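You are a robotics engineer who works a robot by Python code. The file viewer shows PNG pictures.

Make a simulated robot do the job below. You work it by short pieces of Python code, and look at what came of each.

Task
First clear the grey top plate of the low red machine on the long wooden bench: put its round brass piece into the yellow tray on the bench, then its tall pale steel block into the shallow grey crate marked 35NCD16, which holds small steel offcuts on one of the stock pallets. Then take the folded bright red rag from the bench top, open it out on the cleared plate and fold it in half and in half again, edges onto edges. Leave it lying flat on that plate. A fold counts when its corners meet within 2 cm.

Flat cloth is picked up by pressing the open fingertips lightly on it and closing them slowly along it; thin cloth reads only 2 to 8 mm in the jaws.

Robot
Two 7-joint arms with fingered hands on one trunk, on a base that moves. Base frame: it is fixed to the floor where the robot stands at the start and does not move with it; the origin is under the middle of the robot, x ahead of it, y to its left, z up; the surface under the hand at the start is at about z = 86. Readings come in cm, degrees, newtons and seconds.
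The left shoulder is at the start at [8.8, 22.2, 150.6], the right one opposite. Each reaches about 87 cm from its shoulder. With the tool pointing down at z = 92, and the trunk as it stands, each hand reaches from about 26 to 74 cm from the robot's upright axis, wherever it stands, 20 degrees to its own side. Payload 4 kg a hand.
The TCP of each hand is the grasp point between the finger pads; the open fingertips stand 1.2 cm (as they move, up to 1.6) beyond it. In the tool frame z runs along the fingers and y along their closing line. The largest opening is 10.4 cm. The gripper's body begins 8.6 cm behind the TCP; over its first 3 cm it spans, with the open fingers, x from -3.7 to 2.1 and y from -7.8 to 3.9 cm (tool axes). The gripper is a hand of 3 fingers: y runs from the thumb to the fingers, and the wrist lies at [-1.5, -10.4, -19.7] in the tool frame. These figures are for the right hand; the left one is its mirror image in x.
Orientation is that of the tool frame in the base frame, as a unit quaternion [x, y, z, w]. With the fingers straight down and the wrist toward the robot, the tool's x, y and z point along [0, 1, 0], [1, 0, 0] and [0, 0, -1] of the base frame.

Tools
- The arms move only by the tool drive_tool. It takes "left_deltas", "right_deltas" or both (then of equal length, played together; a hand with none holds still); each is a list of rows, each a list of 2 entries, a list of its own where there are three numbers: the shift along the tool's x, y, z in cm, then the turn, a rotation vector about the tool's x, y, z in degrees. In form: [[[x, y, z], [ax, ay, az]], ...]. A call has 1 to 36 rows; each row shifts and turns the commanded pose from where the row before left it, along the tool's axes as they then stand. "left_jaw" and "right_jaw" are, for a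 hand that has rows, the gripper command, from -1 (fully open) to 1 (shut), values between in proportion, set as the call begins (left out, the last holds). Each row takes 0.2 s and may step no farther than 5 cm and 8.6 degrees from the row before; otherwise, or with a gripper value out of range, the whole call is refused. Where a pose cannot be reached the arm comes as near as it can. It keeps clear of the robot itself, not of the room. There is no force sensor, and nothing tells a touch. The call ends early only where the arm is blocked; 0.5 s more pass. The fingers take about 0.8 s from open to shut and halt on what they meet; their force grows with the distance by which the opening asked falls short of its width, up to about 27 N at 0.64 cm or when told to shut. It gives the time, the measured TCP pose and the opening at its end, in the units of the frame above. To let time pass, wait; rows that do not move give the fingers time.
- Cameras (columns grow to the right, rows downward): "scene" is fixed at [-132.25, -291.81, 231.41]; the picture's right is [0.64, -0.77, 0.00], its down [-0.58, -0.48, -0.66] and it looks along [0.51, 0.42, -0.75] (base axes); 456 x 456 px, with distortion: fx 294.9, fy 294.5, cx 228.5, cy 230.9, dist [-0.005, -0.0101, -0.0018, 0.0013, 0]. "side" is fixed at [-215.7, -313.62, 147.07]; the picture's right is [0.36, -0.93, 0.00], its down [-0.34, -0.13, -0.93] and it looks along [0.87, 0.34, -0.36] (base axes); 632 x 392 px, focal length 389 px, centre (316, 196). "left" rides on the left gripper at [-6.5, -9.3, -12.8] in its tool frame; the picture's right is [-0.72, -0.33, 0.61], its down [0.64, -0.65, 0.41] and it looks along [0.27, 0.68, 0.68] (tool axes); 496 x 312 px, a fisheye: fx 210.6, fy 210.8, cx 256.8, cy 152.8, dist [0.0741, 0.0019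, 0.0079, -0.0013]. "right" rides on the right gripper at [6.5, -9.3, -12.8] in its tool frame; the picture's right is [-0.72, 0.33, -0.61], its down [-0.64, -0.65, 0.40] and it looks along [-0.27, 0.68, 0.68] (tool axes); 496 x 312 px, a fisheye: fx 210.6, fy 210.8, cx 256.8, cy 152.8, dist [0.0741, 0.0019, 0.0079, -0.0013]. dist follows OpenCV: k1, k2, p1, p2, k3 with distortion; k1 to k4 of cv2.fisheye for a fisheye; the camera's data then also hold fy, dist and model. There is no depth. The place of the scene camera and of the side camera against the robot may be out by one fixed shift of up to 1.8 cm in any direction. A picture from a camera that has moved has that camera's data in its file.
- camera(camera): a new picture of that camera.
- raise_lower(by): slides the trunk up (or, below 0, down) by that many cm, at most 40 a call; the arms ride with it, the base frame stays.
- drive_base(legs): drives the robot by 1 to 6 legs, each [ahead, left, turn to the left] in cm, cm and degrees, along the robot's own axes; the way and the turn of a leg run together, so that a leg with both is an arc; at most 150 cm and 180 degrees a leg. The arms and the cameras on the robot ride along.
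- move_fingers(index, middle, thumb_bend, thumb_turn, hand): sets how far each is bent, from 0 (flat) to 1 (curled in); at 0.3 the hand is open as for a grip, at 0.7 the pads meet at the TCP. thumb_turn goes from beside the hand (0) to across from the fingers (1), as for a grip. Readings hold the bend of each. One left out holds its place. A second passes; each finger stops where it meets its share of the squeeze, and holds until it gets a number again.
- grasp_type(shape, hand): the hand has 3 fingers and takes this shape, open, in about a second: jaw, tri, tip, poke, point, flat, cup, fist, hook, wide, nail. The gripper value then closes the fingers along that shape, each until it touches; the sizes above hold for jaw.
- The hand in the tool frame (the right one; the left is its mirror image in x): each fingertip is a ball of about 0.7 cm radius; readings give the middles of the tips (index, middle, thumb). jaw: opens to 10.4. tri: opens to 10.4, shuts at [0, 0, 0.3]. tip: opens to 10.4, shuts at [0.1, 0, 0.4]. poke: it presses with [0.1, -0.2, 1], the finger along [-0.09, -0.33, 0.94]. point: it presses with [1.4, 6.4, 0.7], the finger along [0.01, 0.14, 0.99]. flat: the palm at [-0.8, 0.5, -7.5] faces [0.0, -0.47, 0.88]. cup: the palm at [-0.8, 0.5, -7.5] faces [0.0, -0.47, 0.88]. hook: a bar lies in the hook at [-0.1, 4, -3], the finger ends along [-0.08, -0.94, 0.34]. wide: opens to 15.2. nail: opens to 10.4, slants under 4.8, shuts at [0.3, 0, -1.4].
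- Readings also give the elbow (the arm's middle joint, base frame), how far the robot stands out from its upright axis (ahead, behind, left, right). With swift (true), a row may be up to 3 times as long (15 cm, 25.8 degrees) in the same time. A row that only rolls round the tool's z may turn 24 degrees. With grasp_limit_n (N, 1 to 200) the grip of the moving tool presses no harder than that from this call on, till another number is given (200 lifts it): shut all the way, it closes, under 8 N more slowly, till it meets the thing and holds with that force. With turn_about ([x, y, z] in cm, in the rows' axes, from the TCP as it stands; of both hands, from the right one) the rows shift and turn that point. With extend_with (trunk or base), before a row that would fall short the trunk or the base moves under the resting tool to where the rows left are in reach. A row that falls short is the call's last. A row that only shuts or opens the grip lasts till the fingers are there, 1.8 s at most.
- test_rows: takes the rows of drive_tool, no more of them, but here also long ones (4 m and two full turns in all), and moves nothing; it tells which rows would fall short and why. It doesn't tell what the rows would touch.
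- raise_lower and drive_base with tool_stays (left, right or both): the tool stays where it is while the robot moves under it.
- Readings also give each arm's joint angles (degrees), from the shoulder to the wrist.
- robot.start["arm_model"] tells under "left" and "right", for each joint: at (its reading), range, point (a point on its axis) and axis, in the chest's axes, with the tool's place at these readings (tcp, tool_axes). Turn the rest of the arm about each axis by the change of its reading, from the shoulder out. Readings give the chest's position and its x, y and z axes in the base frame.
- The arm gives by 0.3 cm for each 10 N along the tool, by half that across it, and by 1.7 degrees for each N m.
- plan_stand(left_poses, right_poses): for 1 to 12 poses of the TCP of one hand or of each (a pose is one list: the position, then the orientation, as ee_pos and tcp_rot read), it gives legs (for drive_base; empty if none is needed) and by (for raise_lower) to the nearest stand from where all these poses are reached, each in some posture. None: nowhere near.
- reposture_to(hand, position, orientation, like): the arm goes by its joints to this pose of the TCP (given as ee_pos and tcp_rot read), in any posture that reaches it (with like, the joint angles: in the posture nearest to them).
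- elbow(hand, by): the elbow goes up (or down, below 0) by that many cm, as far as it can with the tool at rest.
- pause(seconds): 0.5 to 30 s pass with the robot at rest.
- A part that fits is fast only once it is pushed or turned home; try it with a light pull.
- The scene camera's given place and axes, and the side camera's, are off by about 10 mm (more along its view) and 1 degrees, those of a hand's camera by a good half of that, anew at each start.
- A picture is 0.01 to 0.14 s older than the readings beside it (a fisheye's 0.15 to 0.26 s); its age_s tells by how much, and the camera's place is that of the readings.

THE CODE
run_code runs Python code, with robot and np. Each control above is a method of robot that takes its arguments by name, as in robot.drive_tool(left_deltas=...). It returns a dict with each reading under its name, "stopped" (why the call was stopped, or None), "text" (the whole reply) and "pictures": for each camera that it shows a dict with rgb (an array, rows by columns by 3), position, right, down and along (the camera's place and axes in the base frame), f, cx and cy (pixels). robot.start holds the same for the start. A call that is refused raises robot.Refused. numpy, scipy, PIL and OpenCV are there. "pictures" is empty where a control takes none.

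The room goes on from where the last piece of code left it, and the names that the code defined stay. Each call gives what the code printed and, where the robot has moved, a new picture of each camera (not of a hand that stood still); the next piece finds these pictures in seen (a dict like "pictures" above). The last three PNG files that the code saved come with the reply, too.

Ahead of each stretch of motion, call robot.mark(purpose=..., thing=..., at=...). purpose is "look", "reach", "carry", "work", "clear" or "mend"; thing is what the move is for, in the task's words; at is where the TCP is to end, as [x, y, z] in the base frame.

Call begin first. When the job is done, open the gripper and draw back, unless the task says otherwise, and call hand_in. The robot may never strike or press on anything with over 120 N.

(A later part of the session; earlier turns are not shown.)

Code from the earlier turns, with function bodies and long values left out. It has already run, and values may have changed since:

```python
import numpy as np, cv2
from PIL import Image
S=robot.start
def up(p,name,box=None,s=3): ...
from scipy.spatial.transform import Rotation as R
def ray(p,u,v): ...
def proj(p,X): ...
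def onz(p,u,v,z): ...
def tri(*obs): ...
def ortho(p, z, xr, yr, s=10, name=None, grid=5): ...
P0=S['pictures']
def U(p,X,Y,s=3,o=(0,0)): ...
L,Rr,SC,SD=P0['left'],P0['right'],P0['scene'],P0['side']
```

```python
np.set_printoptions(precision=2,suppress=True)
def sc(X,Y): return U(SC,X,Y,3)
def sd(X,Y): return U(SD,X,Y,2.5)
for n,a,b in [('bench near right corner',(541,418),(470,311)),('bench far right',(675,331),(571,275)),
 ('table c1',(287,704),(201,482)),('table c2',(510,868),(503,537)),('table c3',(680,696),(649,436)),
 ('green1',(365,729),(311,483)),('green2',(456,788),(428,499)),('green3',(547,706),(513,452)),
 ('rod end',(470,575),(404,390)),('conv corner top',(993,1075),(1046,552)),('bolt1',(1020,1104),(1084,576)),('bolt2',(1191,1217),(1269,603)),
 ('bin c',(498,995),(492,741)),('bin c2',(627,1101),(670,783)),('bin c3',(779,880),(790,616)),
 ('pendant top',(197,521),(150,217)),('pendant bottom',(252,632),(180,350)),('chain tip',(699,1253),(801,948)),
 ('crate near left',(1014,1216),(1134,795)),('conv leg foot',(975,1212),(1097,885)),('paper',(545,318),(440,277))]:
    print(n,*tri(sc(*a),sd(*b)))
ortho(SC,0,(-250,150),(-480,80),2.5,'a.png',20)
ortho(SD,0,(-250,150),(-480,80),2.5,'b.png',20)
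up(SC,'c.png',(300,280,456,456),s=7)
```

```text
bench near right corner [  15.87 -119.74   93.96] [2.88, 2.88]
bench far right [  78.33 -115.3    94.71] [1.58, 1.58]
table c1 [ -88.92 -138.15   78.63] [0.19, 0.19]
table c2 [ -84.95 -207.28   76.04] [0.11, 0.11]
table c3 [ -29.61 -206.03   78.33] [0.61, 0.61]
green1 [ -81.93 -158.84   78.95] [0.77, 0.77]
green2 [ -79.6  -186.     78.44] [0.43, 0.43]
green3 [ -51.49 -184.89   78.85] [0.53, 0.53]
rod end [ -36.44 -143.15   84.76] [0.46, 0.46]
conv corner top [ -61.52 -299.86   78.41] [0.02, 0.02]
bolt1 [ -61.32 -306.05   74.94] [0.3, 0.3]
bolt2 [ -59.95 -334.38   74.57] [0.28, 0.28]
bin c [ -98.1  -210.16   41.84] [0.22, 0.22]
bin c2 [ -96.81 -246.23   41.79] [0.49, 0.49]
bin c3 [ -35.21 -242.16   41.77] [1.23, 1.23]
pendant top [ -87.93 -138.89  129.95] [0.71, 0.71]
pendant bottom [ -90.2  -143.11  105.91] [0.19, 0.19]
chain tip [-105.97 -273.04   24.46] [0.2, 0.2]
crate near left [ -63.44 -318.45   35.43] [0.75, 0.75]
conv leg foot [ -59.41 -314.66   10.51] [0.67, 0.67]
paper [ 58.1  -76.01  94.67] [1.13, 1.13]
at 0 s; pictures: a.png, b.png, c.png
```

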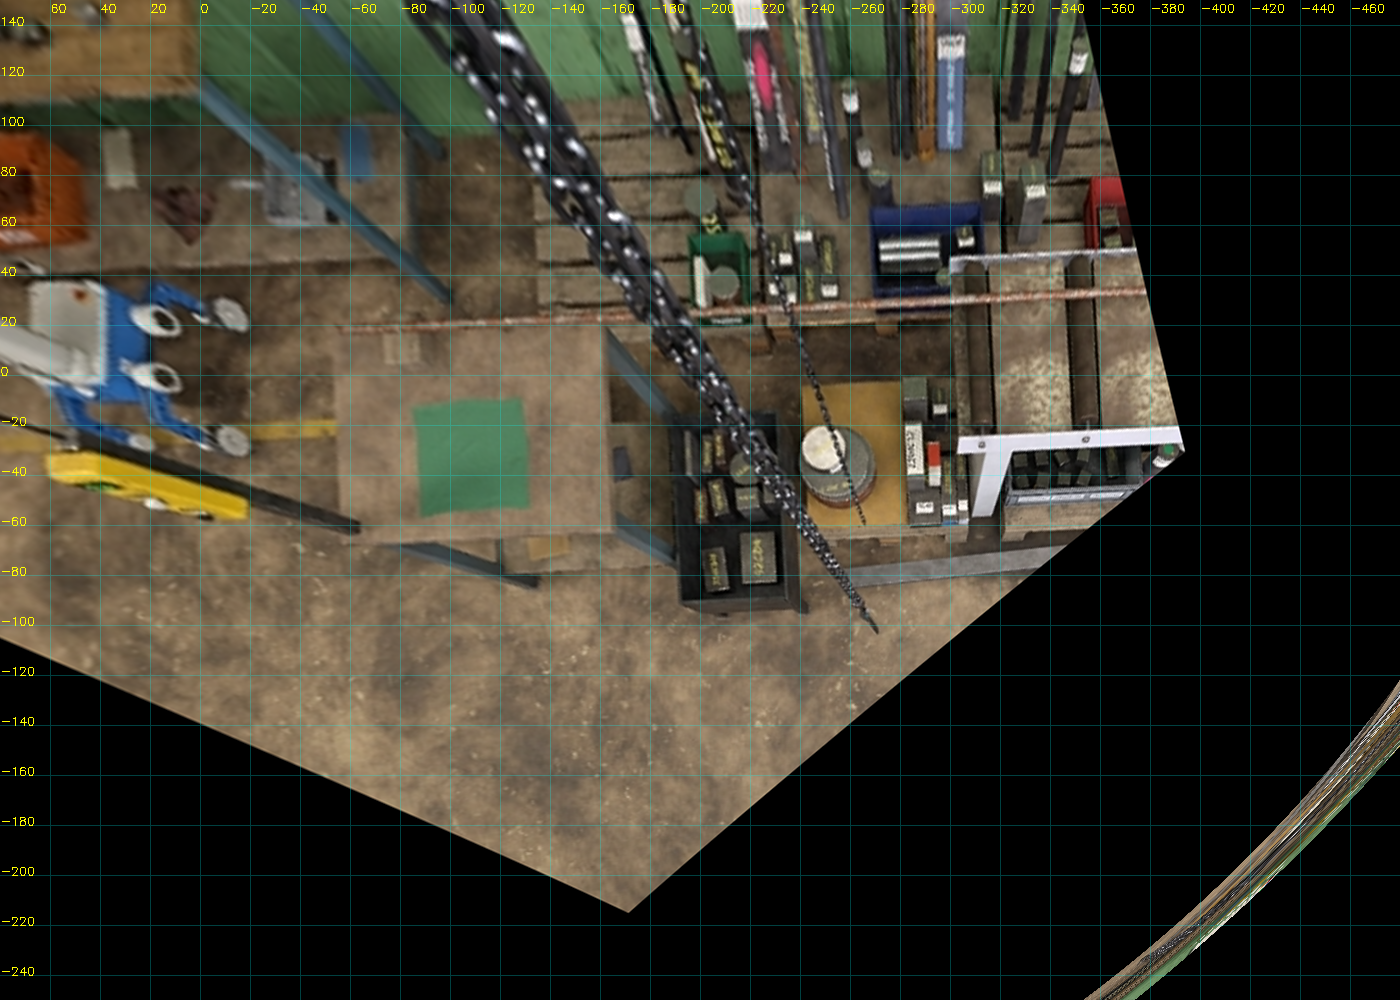

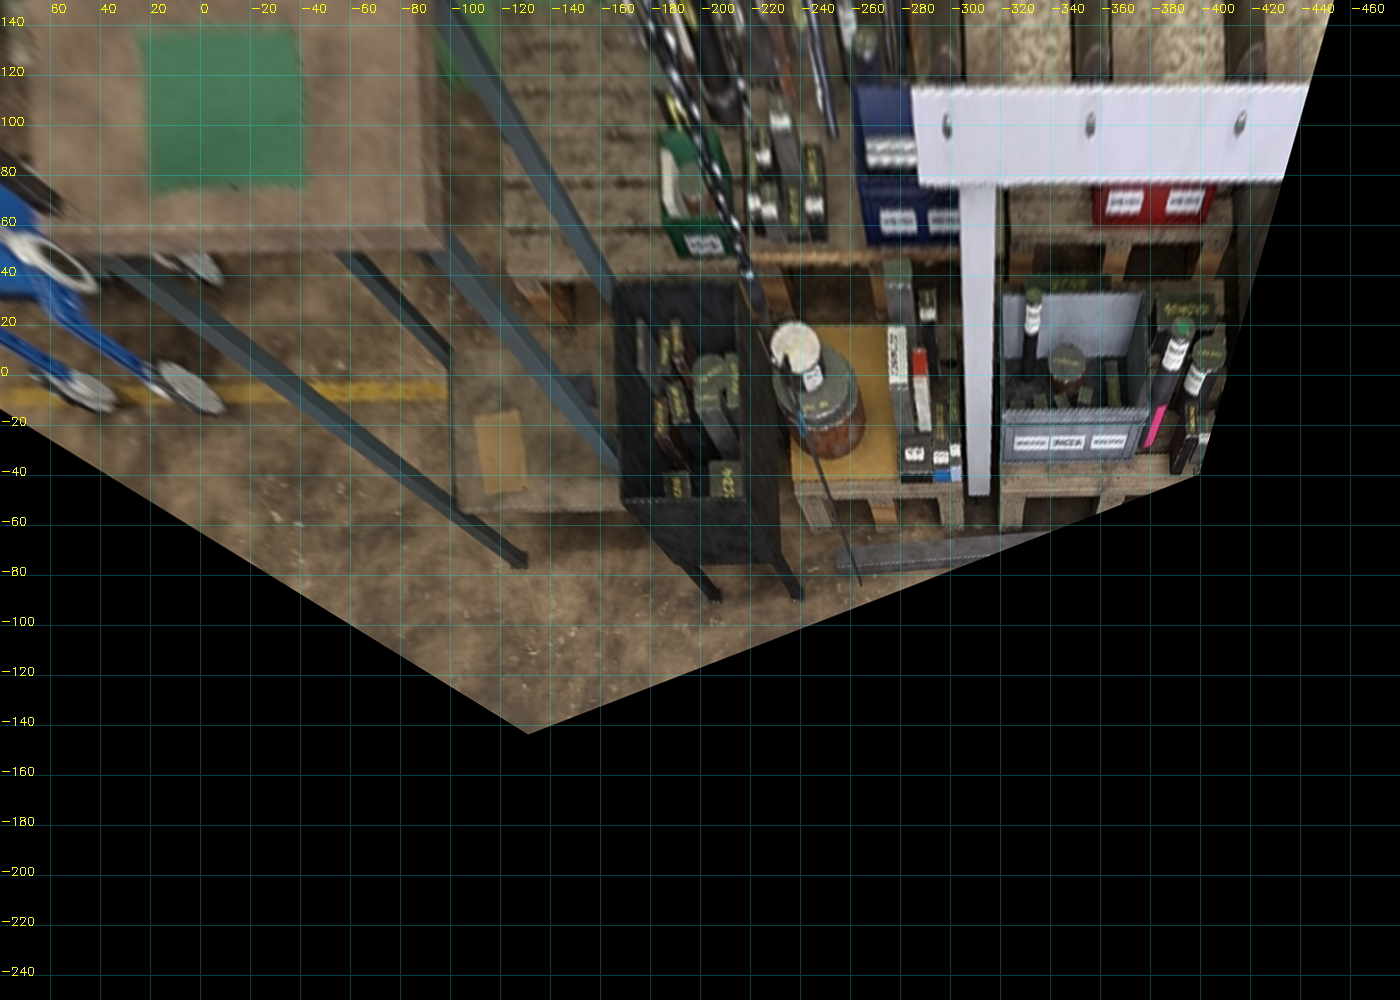

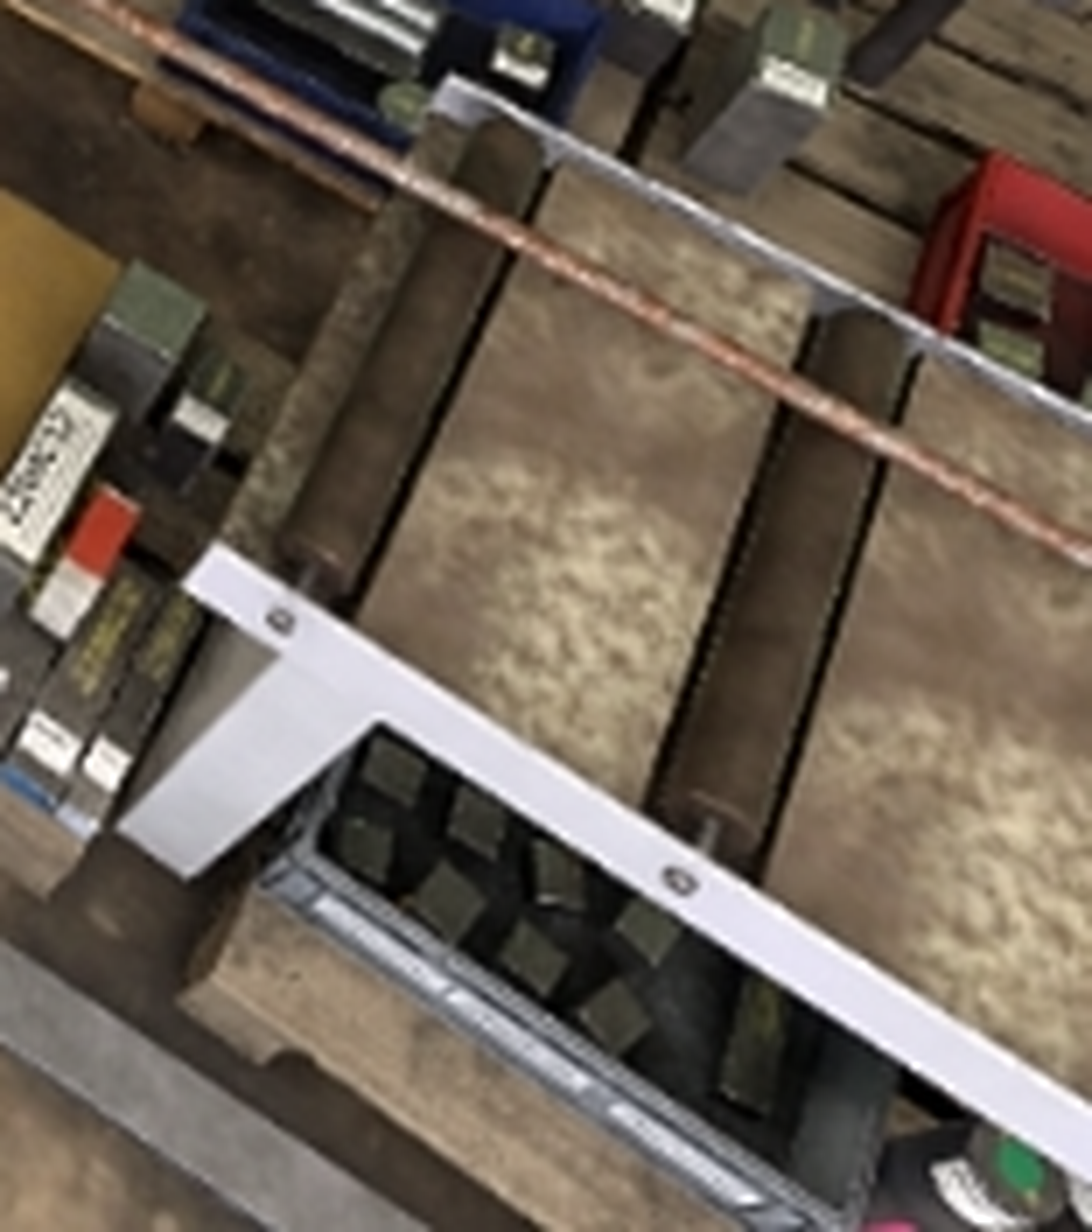

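```python
def snap(c,n=1):
    ps=[robot.camera(camera=c)['pictures'][c] for _ in range(n)]
    p=dict(ps[-1]); p['rgb']=np.mean([q['rgb'].astype(float) for q in ps],0).round().astype(np.uint8); return p
SC=snap('scene',4);SD=snap('side',4);L=snap('left',3);Rr=snap('right',3)
def gam(p,g=0.6):
    q=dict(p); q['rgb']=(255*(p['rgb']/255.)**g).astype(np.uint8); return q
up(gam(SC,.75),'a.png',(0,0,170,130),s=8)
up(gam(SD,.75),'b.png',(0,0,240,150),s=6)
up(gam(L,.7),'c.png',(60,180,420,312),s=4)
print(robot.camera(camera='left')['text'])
```

```text
taken
at 0 s; pictures: a.png, b.png, c.png
```

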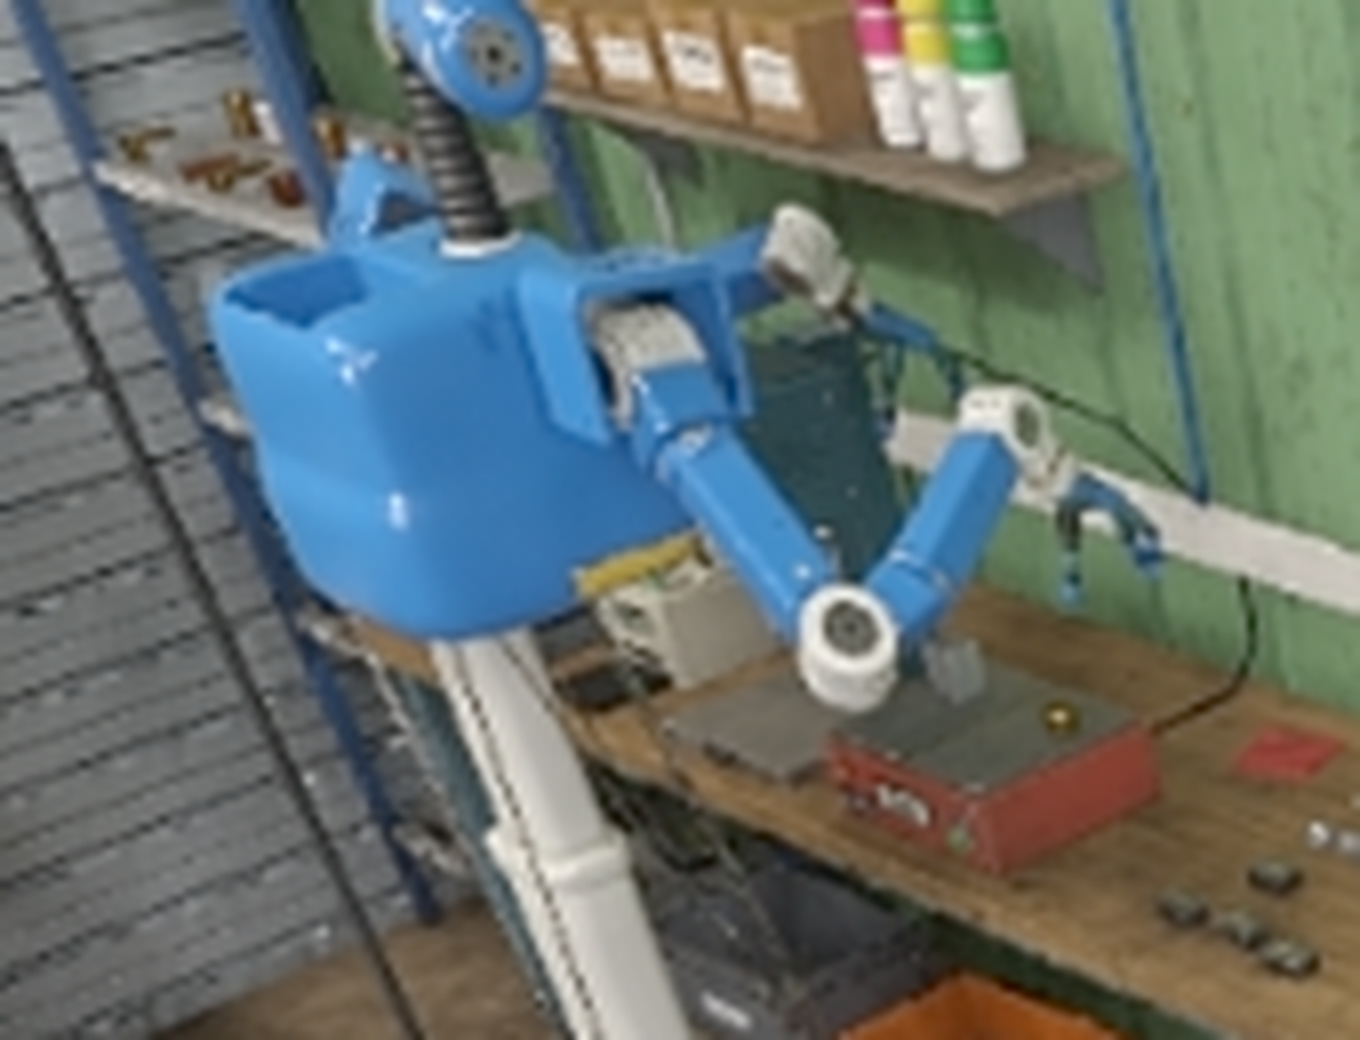

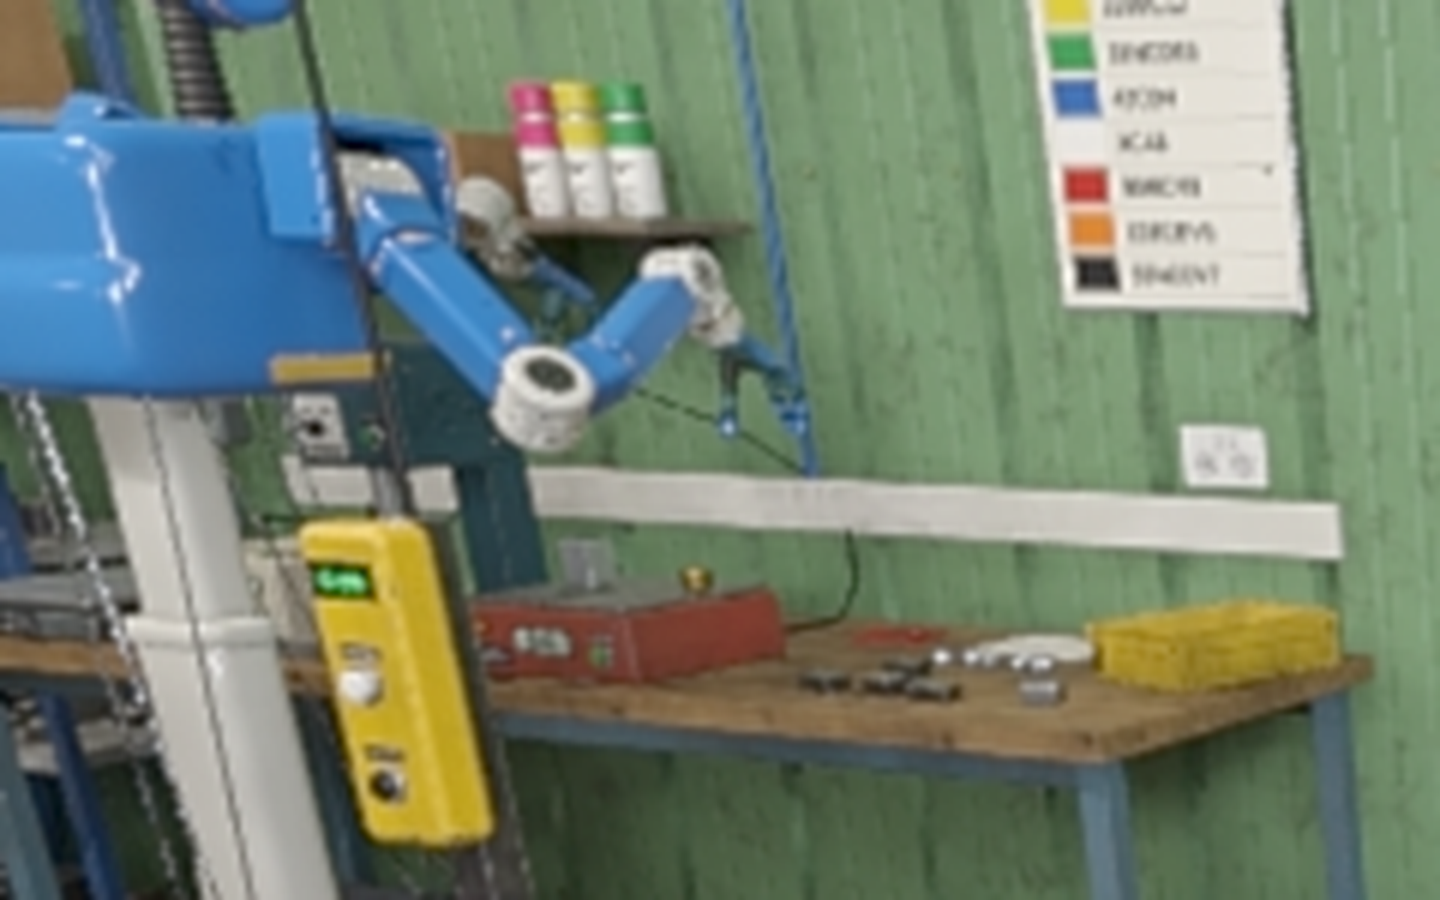

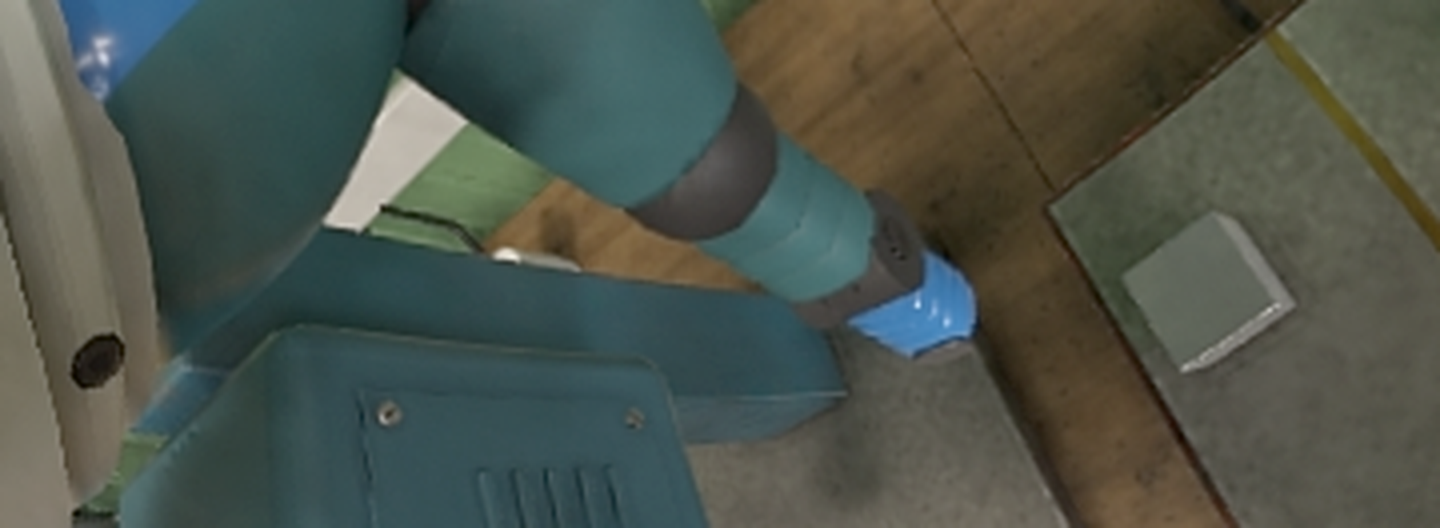

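```python
from scipy.optimize import least_squares
def corr(p,c):
    q=dict(p); M=np.stack([p['right'],p['down'],p['along']],1)
    u,_,vt=np.linalg.svd(M); M=u@vt
    M2=M@R.from_rotvec(np.radians(c[3:6])).as_matrix()
    q['position']=np.array(p['position'])+M@c[:3]; q['right'],q['down'],q['along']=M2.T; return q
up(gam(SC,.75),'a.png',(80,60,240,215),s=8)
up(gam(SD,.75),'b.png',(70,60,250,140),s=8)
up(gam(SD,.7),'c.png',(280,180,632,392),s=4)
```

```text
at 0 s; pictures: a.png, b.png, c.png
```

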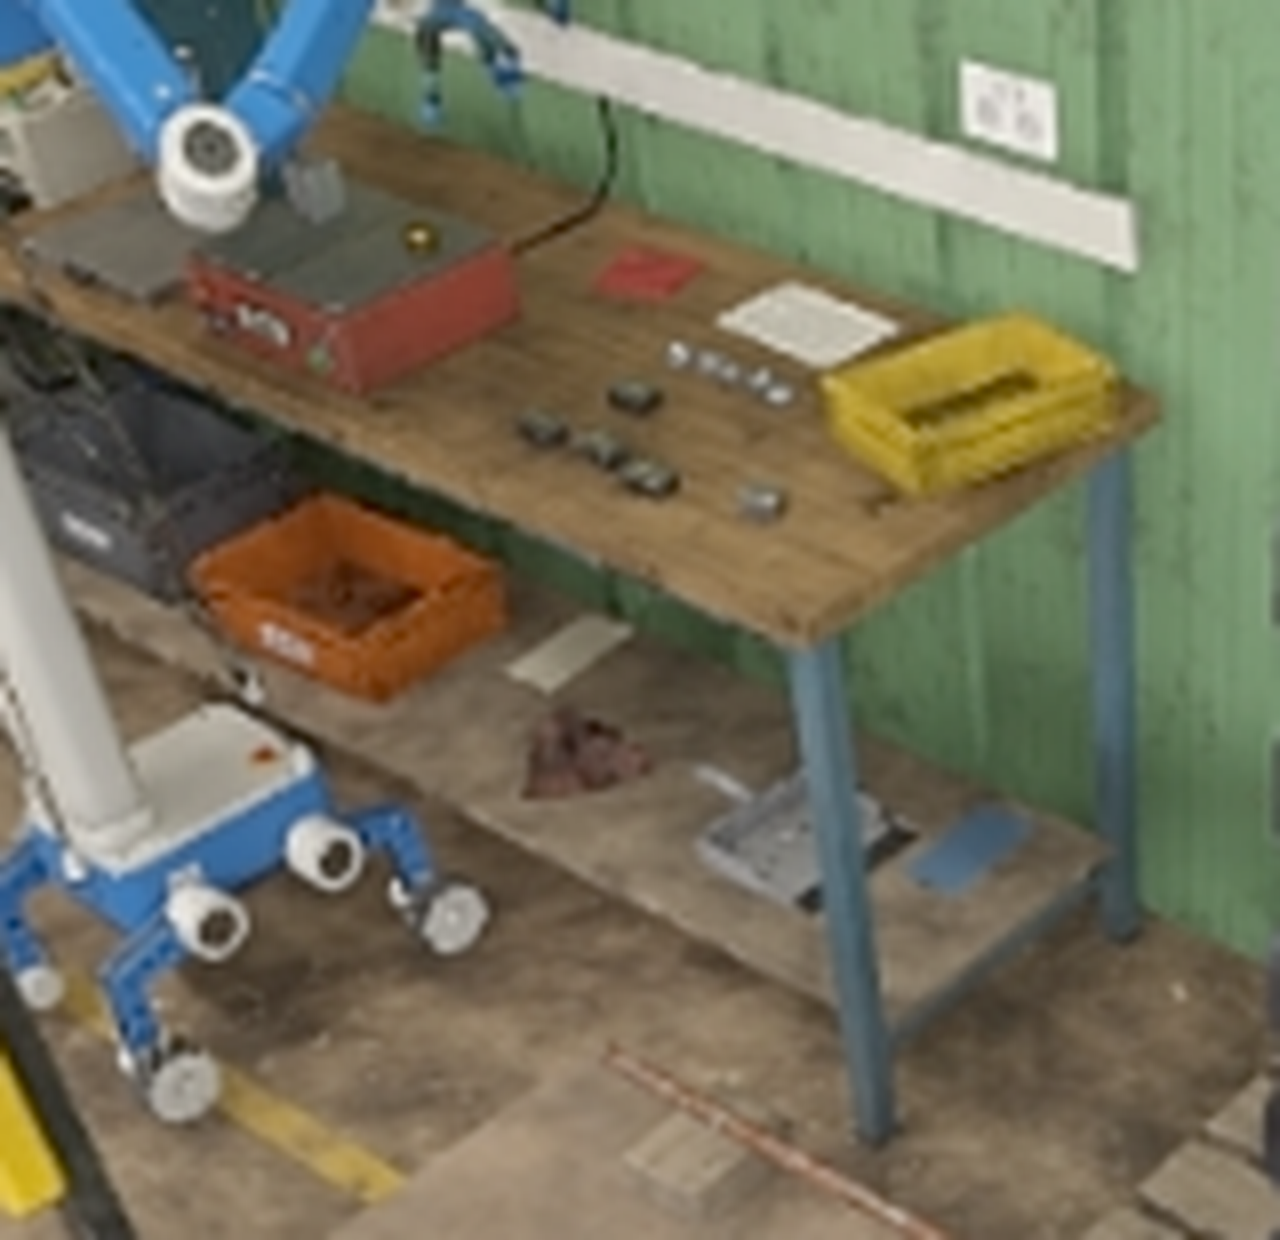

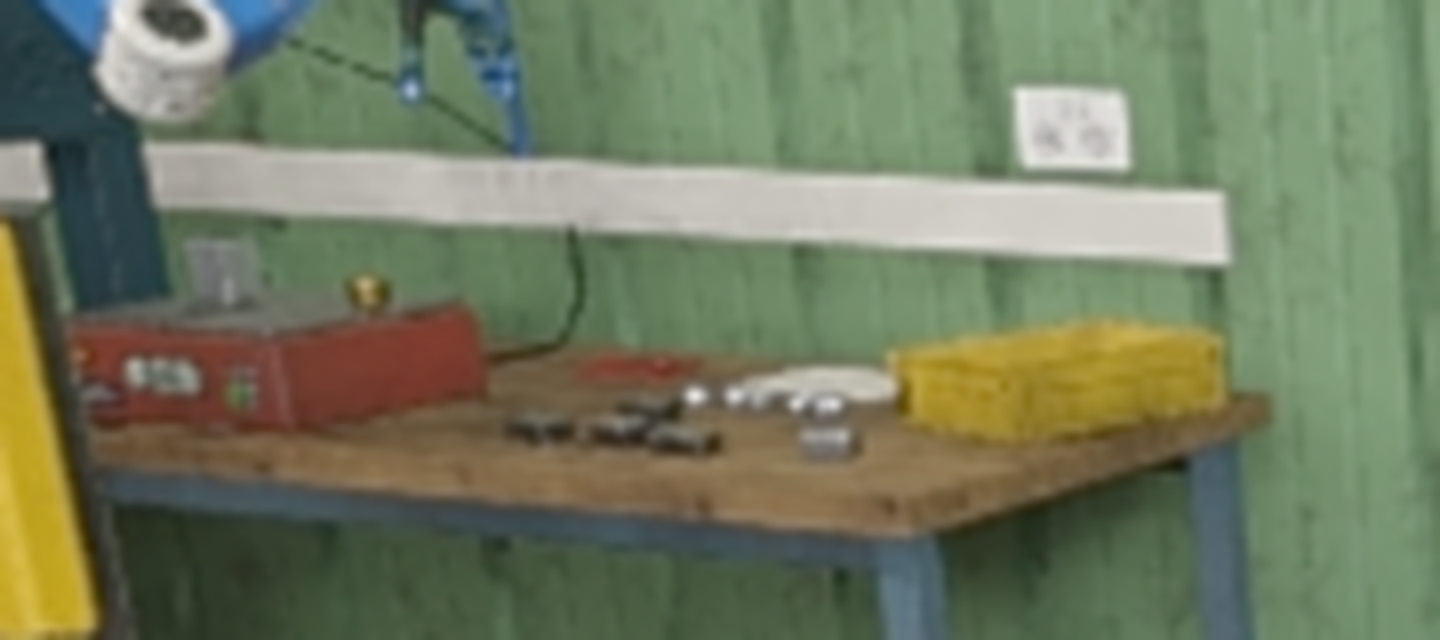

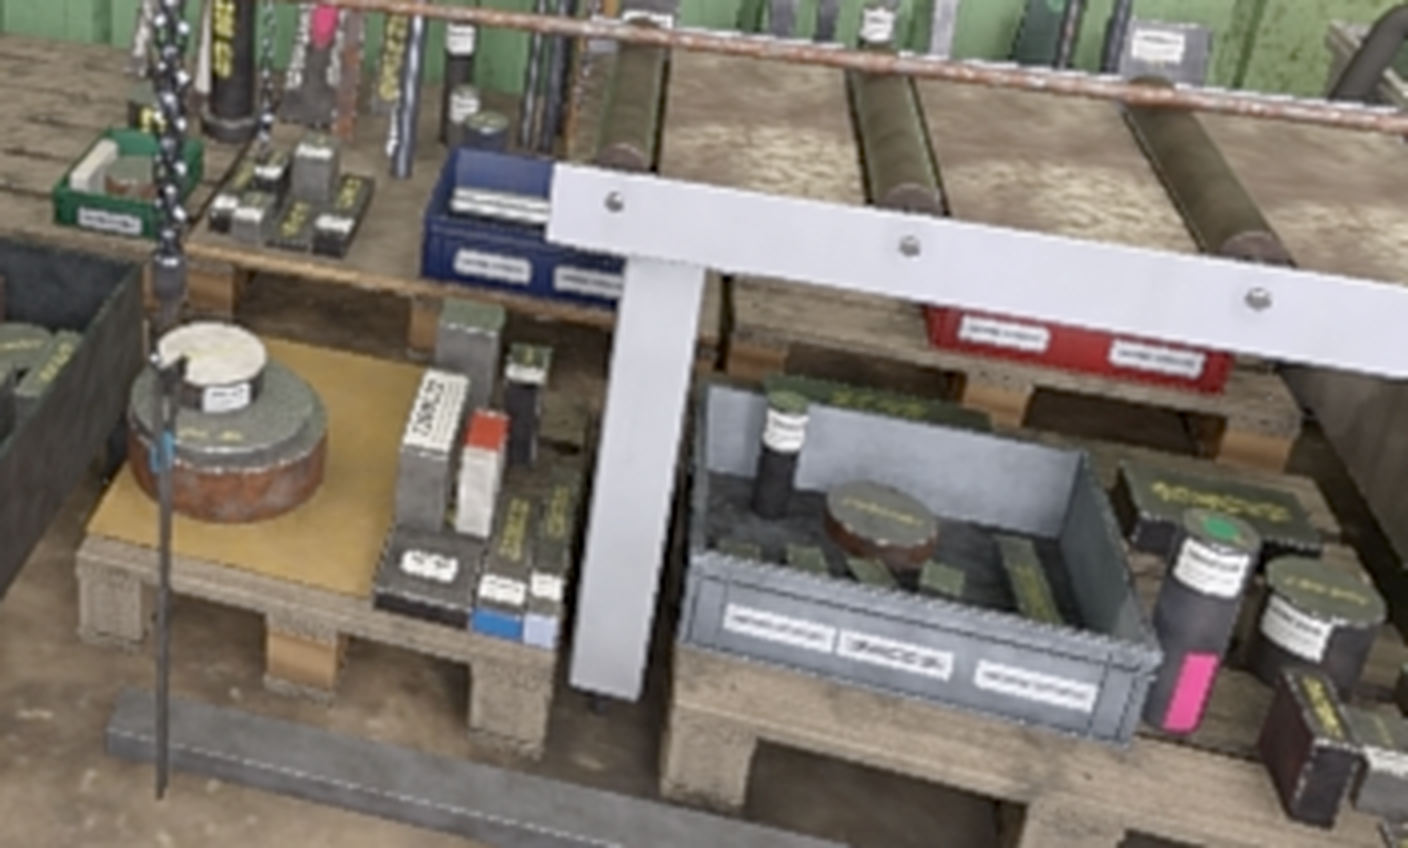

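```python
def px(X,Y,s=3,o=(0,0)): return ((X+.5)/s-.5+o[0],(Y+.5)/s-.5+o[1])
s8=lambda X,Y:px(X,Y,8,(80,60)); d8=lambda X,Y:px(X,Y,8,(70,60)); s3=lambda X,Y:px(X,Y,3); d25=lambda X,Y:px(X,Y,2.5)
d4=lambda X,Y:px(X,Y,4,(280,180)); s7=lambda X,Y:px(X,Y,7,(300,280))
pts={
'plateFR':dict(L=px(1286,421),R=px(408,385),SC=s8(508,243),SD=d8(465,303)),
'plateNR':dict(R=px(80,757),SC=s8(338,315),SD=d8(275,337)),
'brass':dict(L=px(1337,541),R=px(250,392),SC=s8(419,230),SD=d8(366,280)),
'stripeF':dict(L=px(1135,566),R=px(238,242)),'plateFL':dict(L=px(969,695),R=px(108,112)),
'pa1':dict(L=px(1203,170),R=px(736,403),SC=s8(790,280),z=86),'pa2':dict(L=px(1312,227),R=px(679,494),SC=s8(716,322),z=86),
'pa3':dict(L=px(1424,116),R=px(833,617),SC=s8(828,369),z=86),'pa4':dict(L=px(1313,69),R=px(863,520),SC=s8(903,326),z=86),
'nut':dict(L=px(1437,244),R=px(682,611),SC=s8(680,353),SD=d8(695,397)),
'cable':dict(L=px(878,295),R=px(551,54),SC=s8(604,97),SD=d8(572,228)),
'bluepipe':dict(L=px(778,297),SC=s8(562,22),SD=d8(520,155)),
'trunk1':dict(SC=s8(1134,203),SD=d8(1225,192)),'trunk2':dict(SC=s8(1136,272),SD=d8(1229,265)),
'sock':dict(SC=s8(1008,110),SD=d8(1072,129)),
'benchNR':dict(SC=s8(806,626),SD=d8(908,508),z=86),'benchFR':dict(SC=s8(1160,397),SD=d8(1272,395),z=86),
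'trayNL':dict(SC=s8(822,376),SD=d8(890,355)),'trayNR':dict(SC=s8(912,437),SD=d8(1008,372),R=px(1047,884)),'trayFR':dict(SC=s8(1115,368),SD=d8(1222,335)),'trayFL':dict(SC=s8(1010,314),SD=d8(1102,322)),
'poster':dict(R=px(1183,152),SC=s3(551,142),SD=d25(444,127)),
'tc1':dict(SC=s3(287,704),SD=d25(201,482)),'tc2':dict(SC=s3(510,868),SD=d25(503,537)),'tc3':dict(SC=s3(680,696),SD=d25(649,436)),
'g1':dict(SC=s3(365,729),SD=d25(311,483)),'g2':dict(SC=s3(456,788),SD=d25(428,499)),'g3':dict(SC=s3(547,706),SD=d25(513,452)),
'rod':dict(SC=s3(470,575),SD=d25(404,390)),'conv':dict(SC=s7(218,543),SD=d4(553,163)),'convb':dict(SC=s7(184,586),SD=d4(547,240)),
'b1':dict(SC=s7(281,622),SD=d4(615,201)),'b2':dict(SC=s7(680,881),SD=d4(909,245)),
'bin1':dict(SC=s3(498,995),SD=d25(492,741)),'bin2':dict(SC=s3(627,1101),SD=d25(670,783)),
'legR':dict(SC=s7(188,878),SD=d4(637,700)),'legL':dict(SC=s7(118,830),SD=d4(571,685)),
'tfoot':dict(SC=s3(382,862),SD=d25(291,766),z=0),'binfoot':dict(SC=s3(628,1137),SD=d25(672,935),z=0),
'wheelRR':dict(SC=s8(185,1083),SD=d25(166,561)),'wheelFR':dict(SC=s8(455,918),SD=d25(288,508)),
'chain':dict(SC=s3(699,1253),SD=d25(801,948)),'crateNL':dict(SC=s7(296,845),SD=d4(694,556)),
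'green':dict(SC=s7(1017,1165),SD=d4(1219,529)),
'thumbR':dict(SC=s8(431,110),SD=d8(411,90),X=np.array([46.94-5.82,-39.11+.07,120.66-.19])),
}
CAM=dict(L=L,R=Rr,SC=SC,SD=SD); cn=list(CAM); pn=list(pts)
X0=np.array([tri(*[(CAM[c],*pts[n][c]) for c in cn if c in pts[n]])[0] for n in pn])
def res(v):
    cs={c:corr(CAM[c],v[6*i:6*i+6]) for i,c in enumerate(cn)}; X=v[24:].reshape(-1,3); r=[]
    for i,c in enumerate(cn):
        s=np.array([.3,.3,.3,.4,.4,.4]) if c in 'LR' else np.array([1.2,1.2,1.8,.7,.7,.7])
        r+=list(v[6*i:6*i+6]/s)
    for n,x in zip(pn,X):
        for c in cn:
            if c in pts[n]: r+=list((proj(cs[c],x)-pts[n][c])/.6)
        if 'z' in pts[n]: r.append((x[2]-pts[n]['z'])/.5)
        if 'X' in pts[n]: r+=list((x-pts[n]['X'])/.5)
    return np.array(r)
sol=least_squares(res,np.r_[np.zeros(24),X0.ravel()],loss='soft_l1')
CC={c:sol.x[6*i:6*i+6] for i,c in enumerate(cn)}; print(CC)
CS={c:corr(CAM[c],CC[c]) for c in cn}
for n,x in zip(pn,sol.x[24:].reshape(-1,3)): print(n,x,[round(float(np.linalg.norm(proj(CS[c],x)-pts[n][c])),1) for c in cn if c in pts[n]])
```

```text
{'L': array([-0.05,  0.2 , -0.12, -0.11,  0.13,  0.  ]), 'R': array([0.07, 0.06, 0.35, 0.  , 0.18, 0.35]), 'SC': array([-0.2 , -0.15,  0.66, -0.08,  0.54,  0.77]), 'SD': array([ 0.42, -0.03, -0.03, -0.87, -0.14, -0.31])}
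plateFR [ 58.62 -23.07  96.37] [0.2, 0.2, 0.7, 0.4]
plateNR [ 31.52 -23.72  96.53] [0.0, 0.2, 0.3]
brass [ 49.87 -18.35  99.94] [0.3, 0.4, 0.6, 0.2]
stripeF [57.66 -8.16 96.92] [0.5, 0.4]
plateFL [57.18  6.44 97.61] [0.1, 0.0]
pa1 [ 88.42 -44.81  86.2 ] [0.1, 0.1, 0.5]
pa2 [ 73.85 -44.81  86.16] [0.6, 0.6, 0.3]
pa3 [ 74.05 -65.79  85.77] [0.7, 0.4, 0.2]
pa4 [ 88.4  -65.75  85.94] [0.2, 0.4, 0.4]
nut [ 63.19 -49.84  87.31] [0.3, 0.3, 0.1, 0.3]
cable [ 91.98  -7.1  100.91] [0.1, 0.2, 0.2, 0.3]
bluepipe [ 91.96  -0.23 108.81] [0.1, 0.2, 0.3]
trunk1 [  96.34 -100.03  108.41] [0.1, 0.1]
trunk2 [  95.88 -100.26  100.31] [0.1, 0.1]
sock [ 96.11 -80.05 114.62] [0.0, 0.0]
benchNR [  28.08 -107.48   85.8 ] [0.1, 0.4]
benchFR [  94.86 -105.11   86.01] [0.1, 0.1]
trayNL [ 61.11 -79.32  93.86] [0.3, 0.3]
trayNR [ 56.34 -98.77  94.16] [0.1, 0.2, 0.3]
trayFR [  84.09 -106.59   94.37] [0.1, 0.1]
trayFL [ 87.2  -87.64  94.42] [0.7, 0.5]
poster [ 95.74 -53.26 135.09] [0.1, 2.4, 1.2]
tc1 [ -85.05 -131.67   72.31] [0.7, 0.4]
tc2 [ -82.37 -204.9    71.27] [0.3, 0.2]
tc3 [ -25.05 -203.68   72.74] [0.1, 0.1]
g1 [ -77.98 -153.88   72.91] [0.7, 0.4]
g2 [ -76.32 -182.63   73.13] [0.2, 0.1]
g3 [ -47.15 -181.44   73.09] [0.0, 0.0]
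rod [ -30.21 -136.93   77.99] [0.6, 0.4]
conv [ -60.33 -300.15   75.53] [0.6, 0.5]
convb [ -60.58 -300.29   66.43] [0.1, 0.1]
b1 [ -61.19 -306.7    72.66] [0.1, 0.1]
b2 [ -60.15 -335.02   72.67] [0.1, 0.1]
bin1 [ -95.85 -207.74   35.85] [0.3, 0.2]
bin2 [ -95.48 -245.15   37.05] [0.9, 0.5]
legR [ -58.72 -316.46    6.18] [0.4, 0.3]
legL [ -59.34 -308.93    6.39] [0.1, 0.1]
tfoot [ -82.64 -135.41   -0.07] [0.2, 0.2]
binfoot [ -94.16 -242.79    0.06] [0.3, 0.2]
wheelRR [-24.79 -21.94   6.5 ] [0.1, 0.1]
wheelFR [ 24.2  -21.68   5.78] [0.2, 0.2]
chain [-105.13 -272.89   19.85] [0.4, 0.2]
crateNL [ -57.69 -320.17   27.95] [0.2, 0.2]
green [ -49.18 -370.94   40.46] [0.0, 0.0]
thumbR [ 41.16 -38.95 121.18] [0.3, 0.2]
at 0 s; pictures: none, as the robot has not moved
```

```python
sC,sD,cL,cR=CS['SC'],CS['SD'],CS['L'],CS['R']
def vline(a,b):
    A=[];B=[]
    for p,uv in (a,b):
        o,d=ray(p,*uv); n=np.array([-d[1],d[0]]);A.append(n);B.append(n@o[:2])
    return np.linalg.solve(A,B)
print('thin chain',vline((sC,s3(793,1085)),(sD,d25(865,560))),vline((sC,s3(1085,20)),(sD,d25(885,10))))
print('thick',vline((sC,s3(785,10)),(sD,d25(812,10))))
print('pendant',tri((sC,*s3(197,521)),(sD,*d25(150,217))),tri((sC,*s3(252,632)),(sD,*d25(180,350))))
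print('pend cable',vline((sC,s3(20,90)),(sD,d25(135,20))))
for n,uv,z in [('rim NR',d4(1160,655),28),('rim FR',d4(1085,452),28),('rim FL',d4(705,384),28),('floor FL',d4(708,474),15),('floor FR',d4(1063,541),15),('bottom NL',d4(682,647),14.4),('bottom NR',d4(1128,745),14.4),('pallet foot',d4(662,795),0),('bar',d4(110,755),0),('bar2',d4(560,848),0)]:
    print(n,onz(sD,*uv,z))
ortho(gam(sC,.6),18,(-80,-10),(-385,-305),14,'a.png',5)
ortho(gam(sD,.6),18,(-80,-10),(-385,-305),14,'b.png',5)
# drill press: side face seen by left cam
for n,uv in [('col foot',px(846,392,4,(60,180))),('col foot2',px(750,440,4,(60,180))),('base edge',px(1075,528,4,(60,180)))]: print(n,onz(cL,*uv,88))
for y in (18,20,22,24):
    out=[]
    for uv in [px(290,330,4,(60,180)),px(655,362,4,(60,180)),px(705,528,4,(60,180)),px(290,528,4,(60,180))]:
        o,d=ray(cL,*uv); out.append(o+d*(y-o[1])/d[1])
    for uv in [px(345,470,6),px(460,462,6),px(400,343,6)]:
        o,d=ray(sD,*uv); out.append(o+d*(y-o[1])/d[1])
    print(y,np.array(out).tolist().__repr__() if 0 else np.round(out,0).tolist())
```

```text
thin chain [ -80.74 -274.13] [ -78.88 -273.59]
thick [-103.51 -272.5 ]
pendant (array([ -83.81, -132.74,  125.74]), [0.25, 0.25]) (array([ -86.36, -137.26,  100.89]), [0.68, 0.68])
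pend cable [ -80.46 -136.44]
rim NR [ -55.95 -367.06   28.  ]
rim FR [ -18.53 -365.19   28.  ]
rim FL [ -20.37 -319.48   28.  ]
floor FL [ -22.01 -321.67   15.  ]
floor FR [ -19.74 -365.16   15.  ]
bottom NL [ -57.2  -320.62   14.4 ]
bottom NR [ -54.71 -367.16   14.4 ]
pallet foot [ -66.03 -320.8     0.  ]
bar [ -84.35 -258.56    0.  ]
bar2 [ -77.95 -310.71    0.  ]
col foot [56.51 28.81 88.  ]
col foot2 [56.62 38.49 88.  ]
base edge [41.81 17.49 88.  ]
18 [[54.0, 18.0, 132.0], [54.0, 18.0, 117.0], [48.0, 18.0, 117.0], [49.0, 18.0, 132.0], [26.0, 18.0, 115.0], [44.0, 18.0, 114.0], [38.0, 18.0, 131.0]]
20 [[55.0, 20.0, 131.0], [55.0, 20.0, 115.0], [48.0, 20.0, 115.0], [49.0, 20.0, 131.0], [27.0, 20.0, 115.0], [45.0, 20.0, 114.0], [40.0, 20.0, 131.0]]
22 [[56.0, 22.0, 130.0], [56.0, 22.0, 113.0], [48.0, 22.0, 113.0], [49.0, 22.0, 130.0], [29.0, 22.0, 114.0], [47.0, 22.0, 114.0], [42.0, 22.0, 131.0]]
24 [[57.0, 24.0, 129.0], [57.0, 24.0, 111.0], [48.0, 24.0, 111.0], [50.0, 24.0, 129.0], [30.0, 24.0, 114.0], [49.0, 24.0, 114.0], [43.0, 24.0, 131.0]]
at 0 s; pictures: a.png, b.png
```

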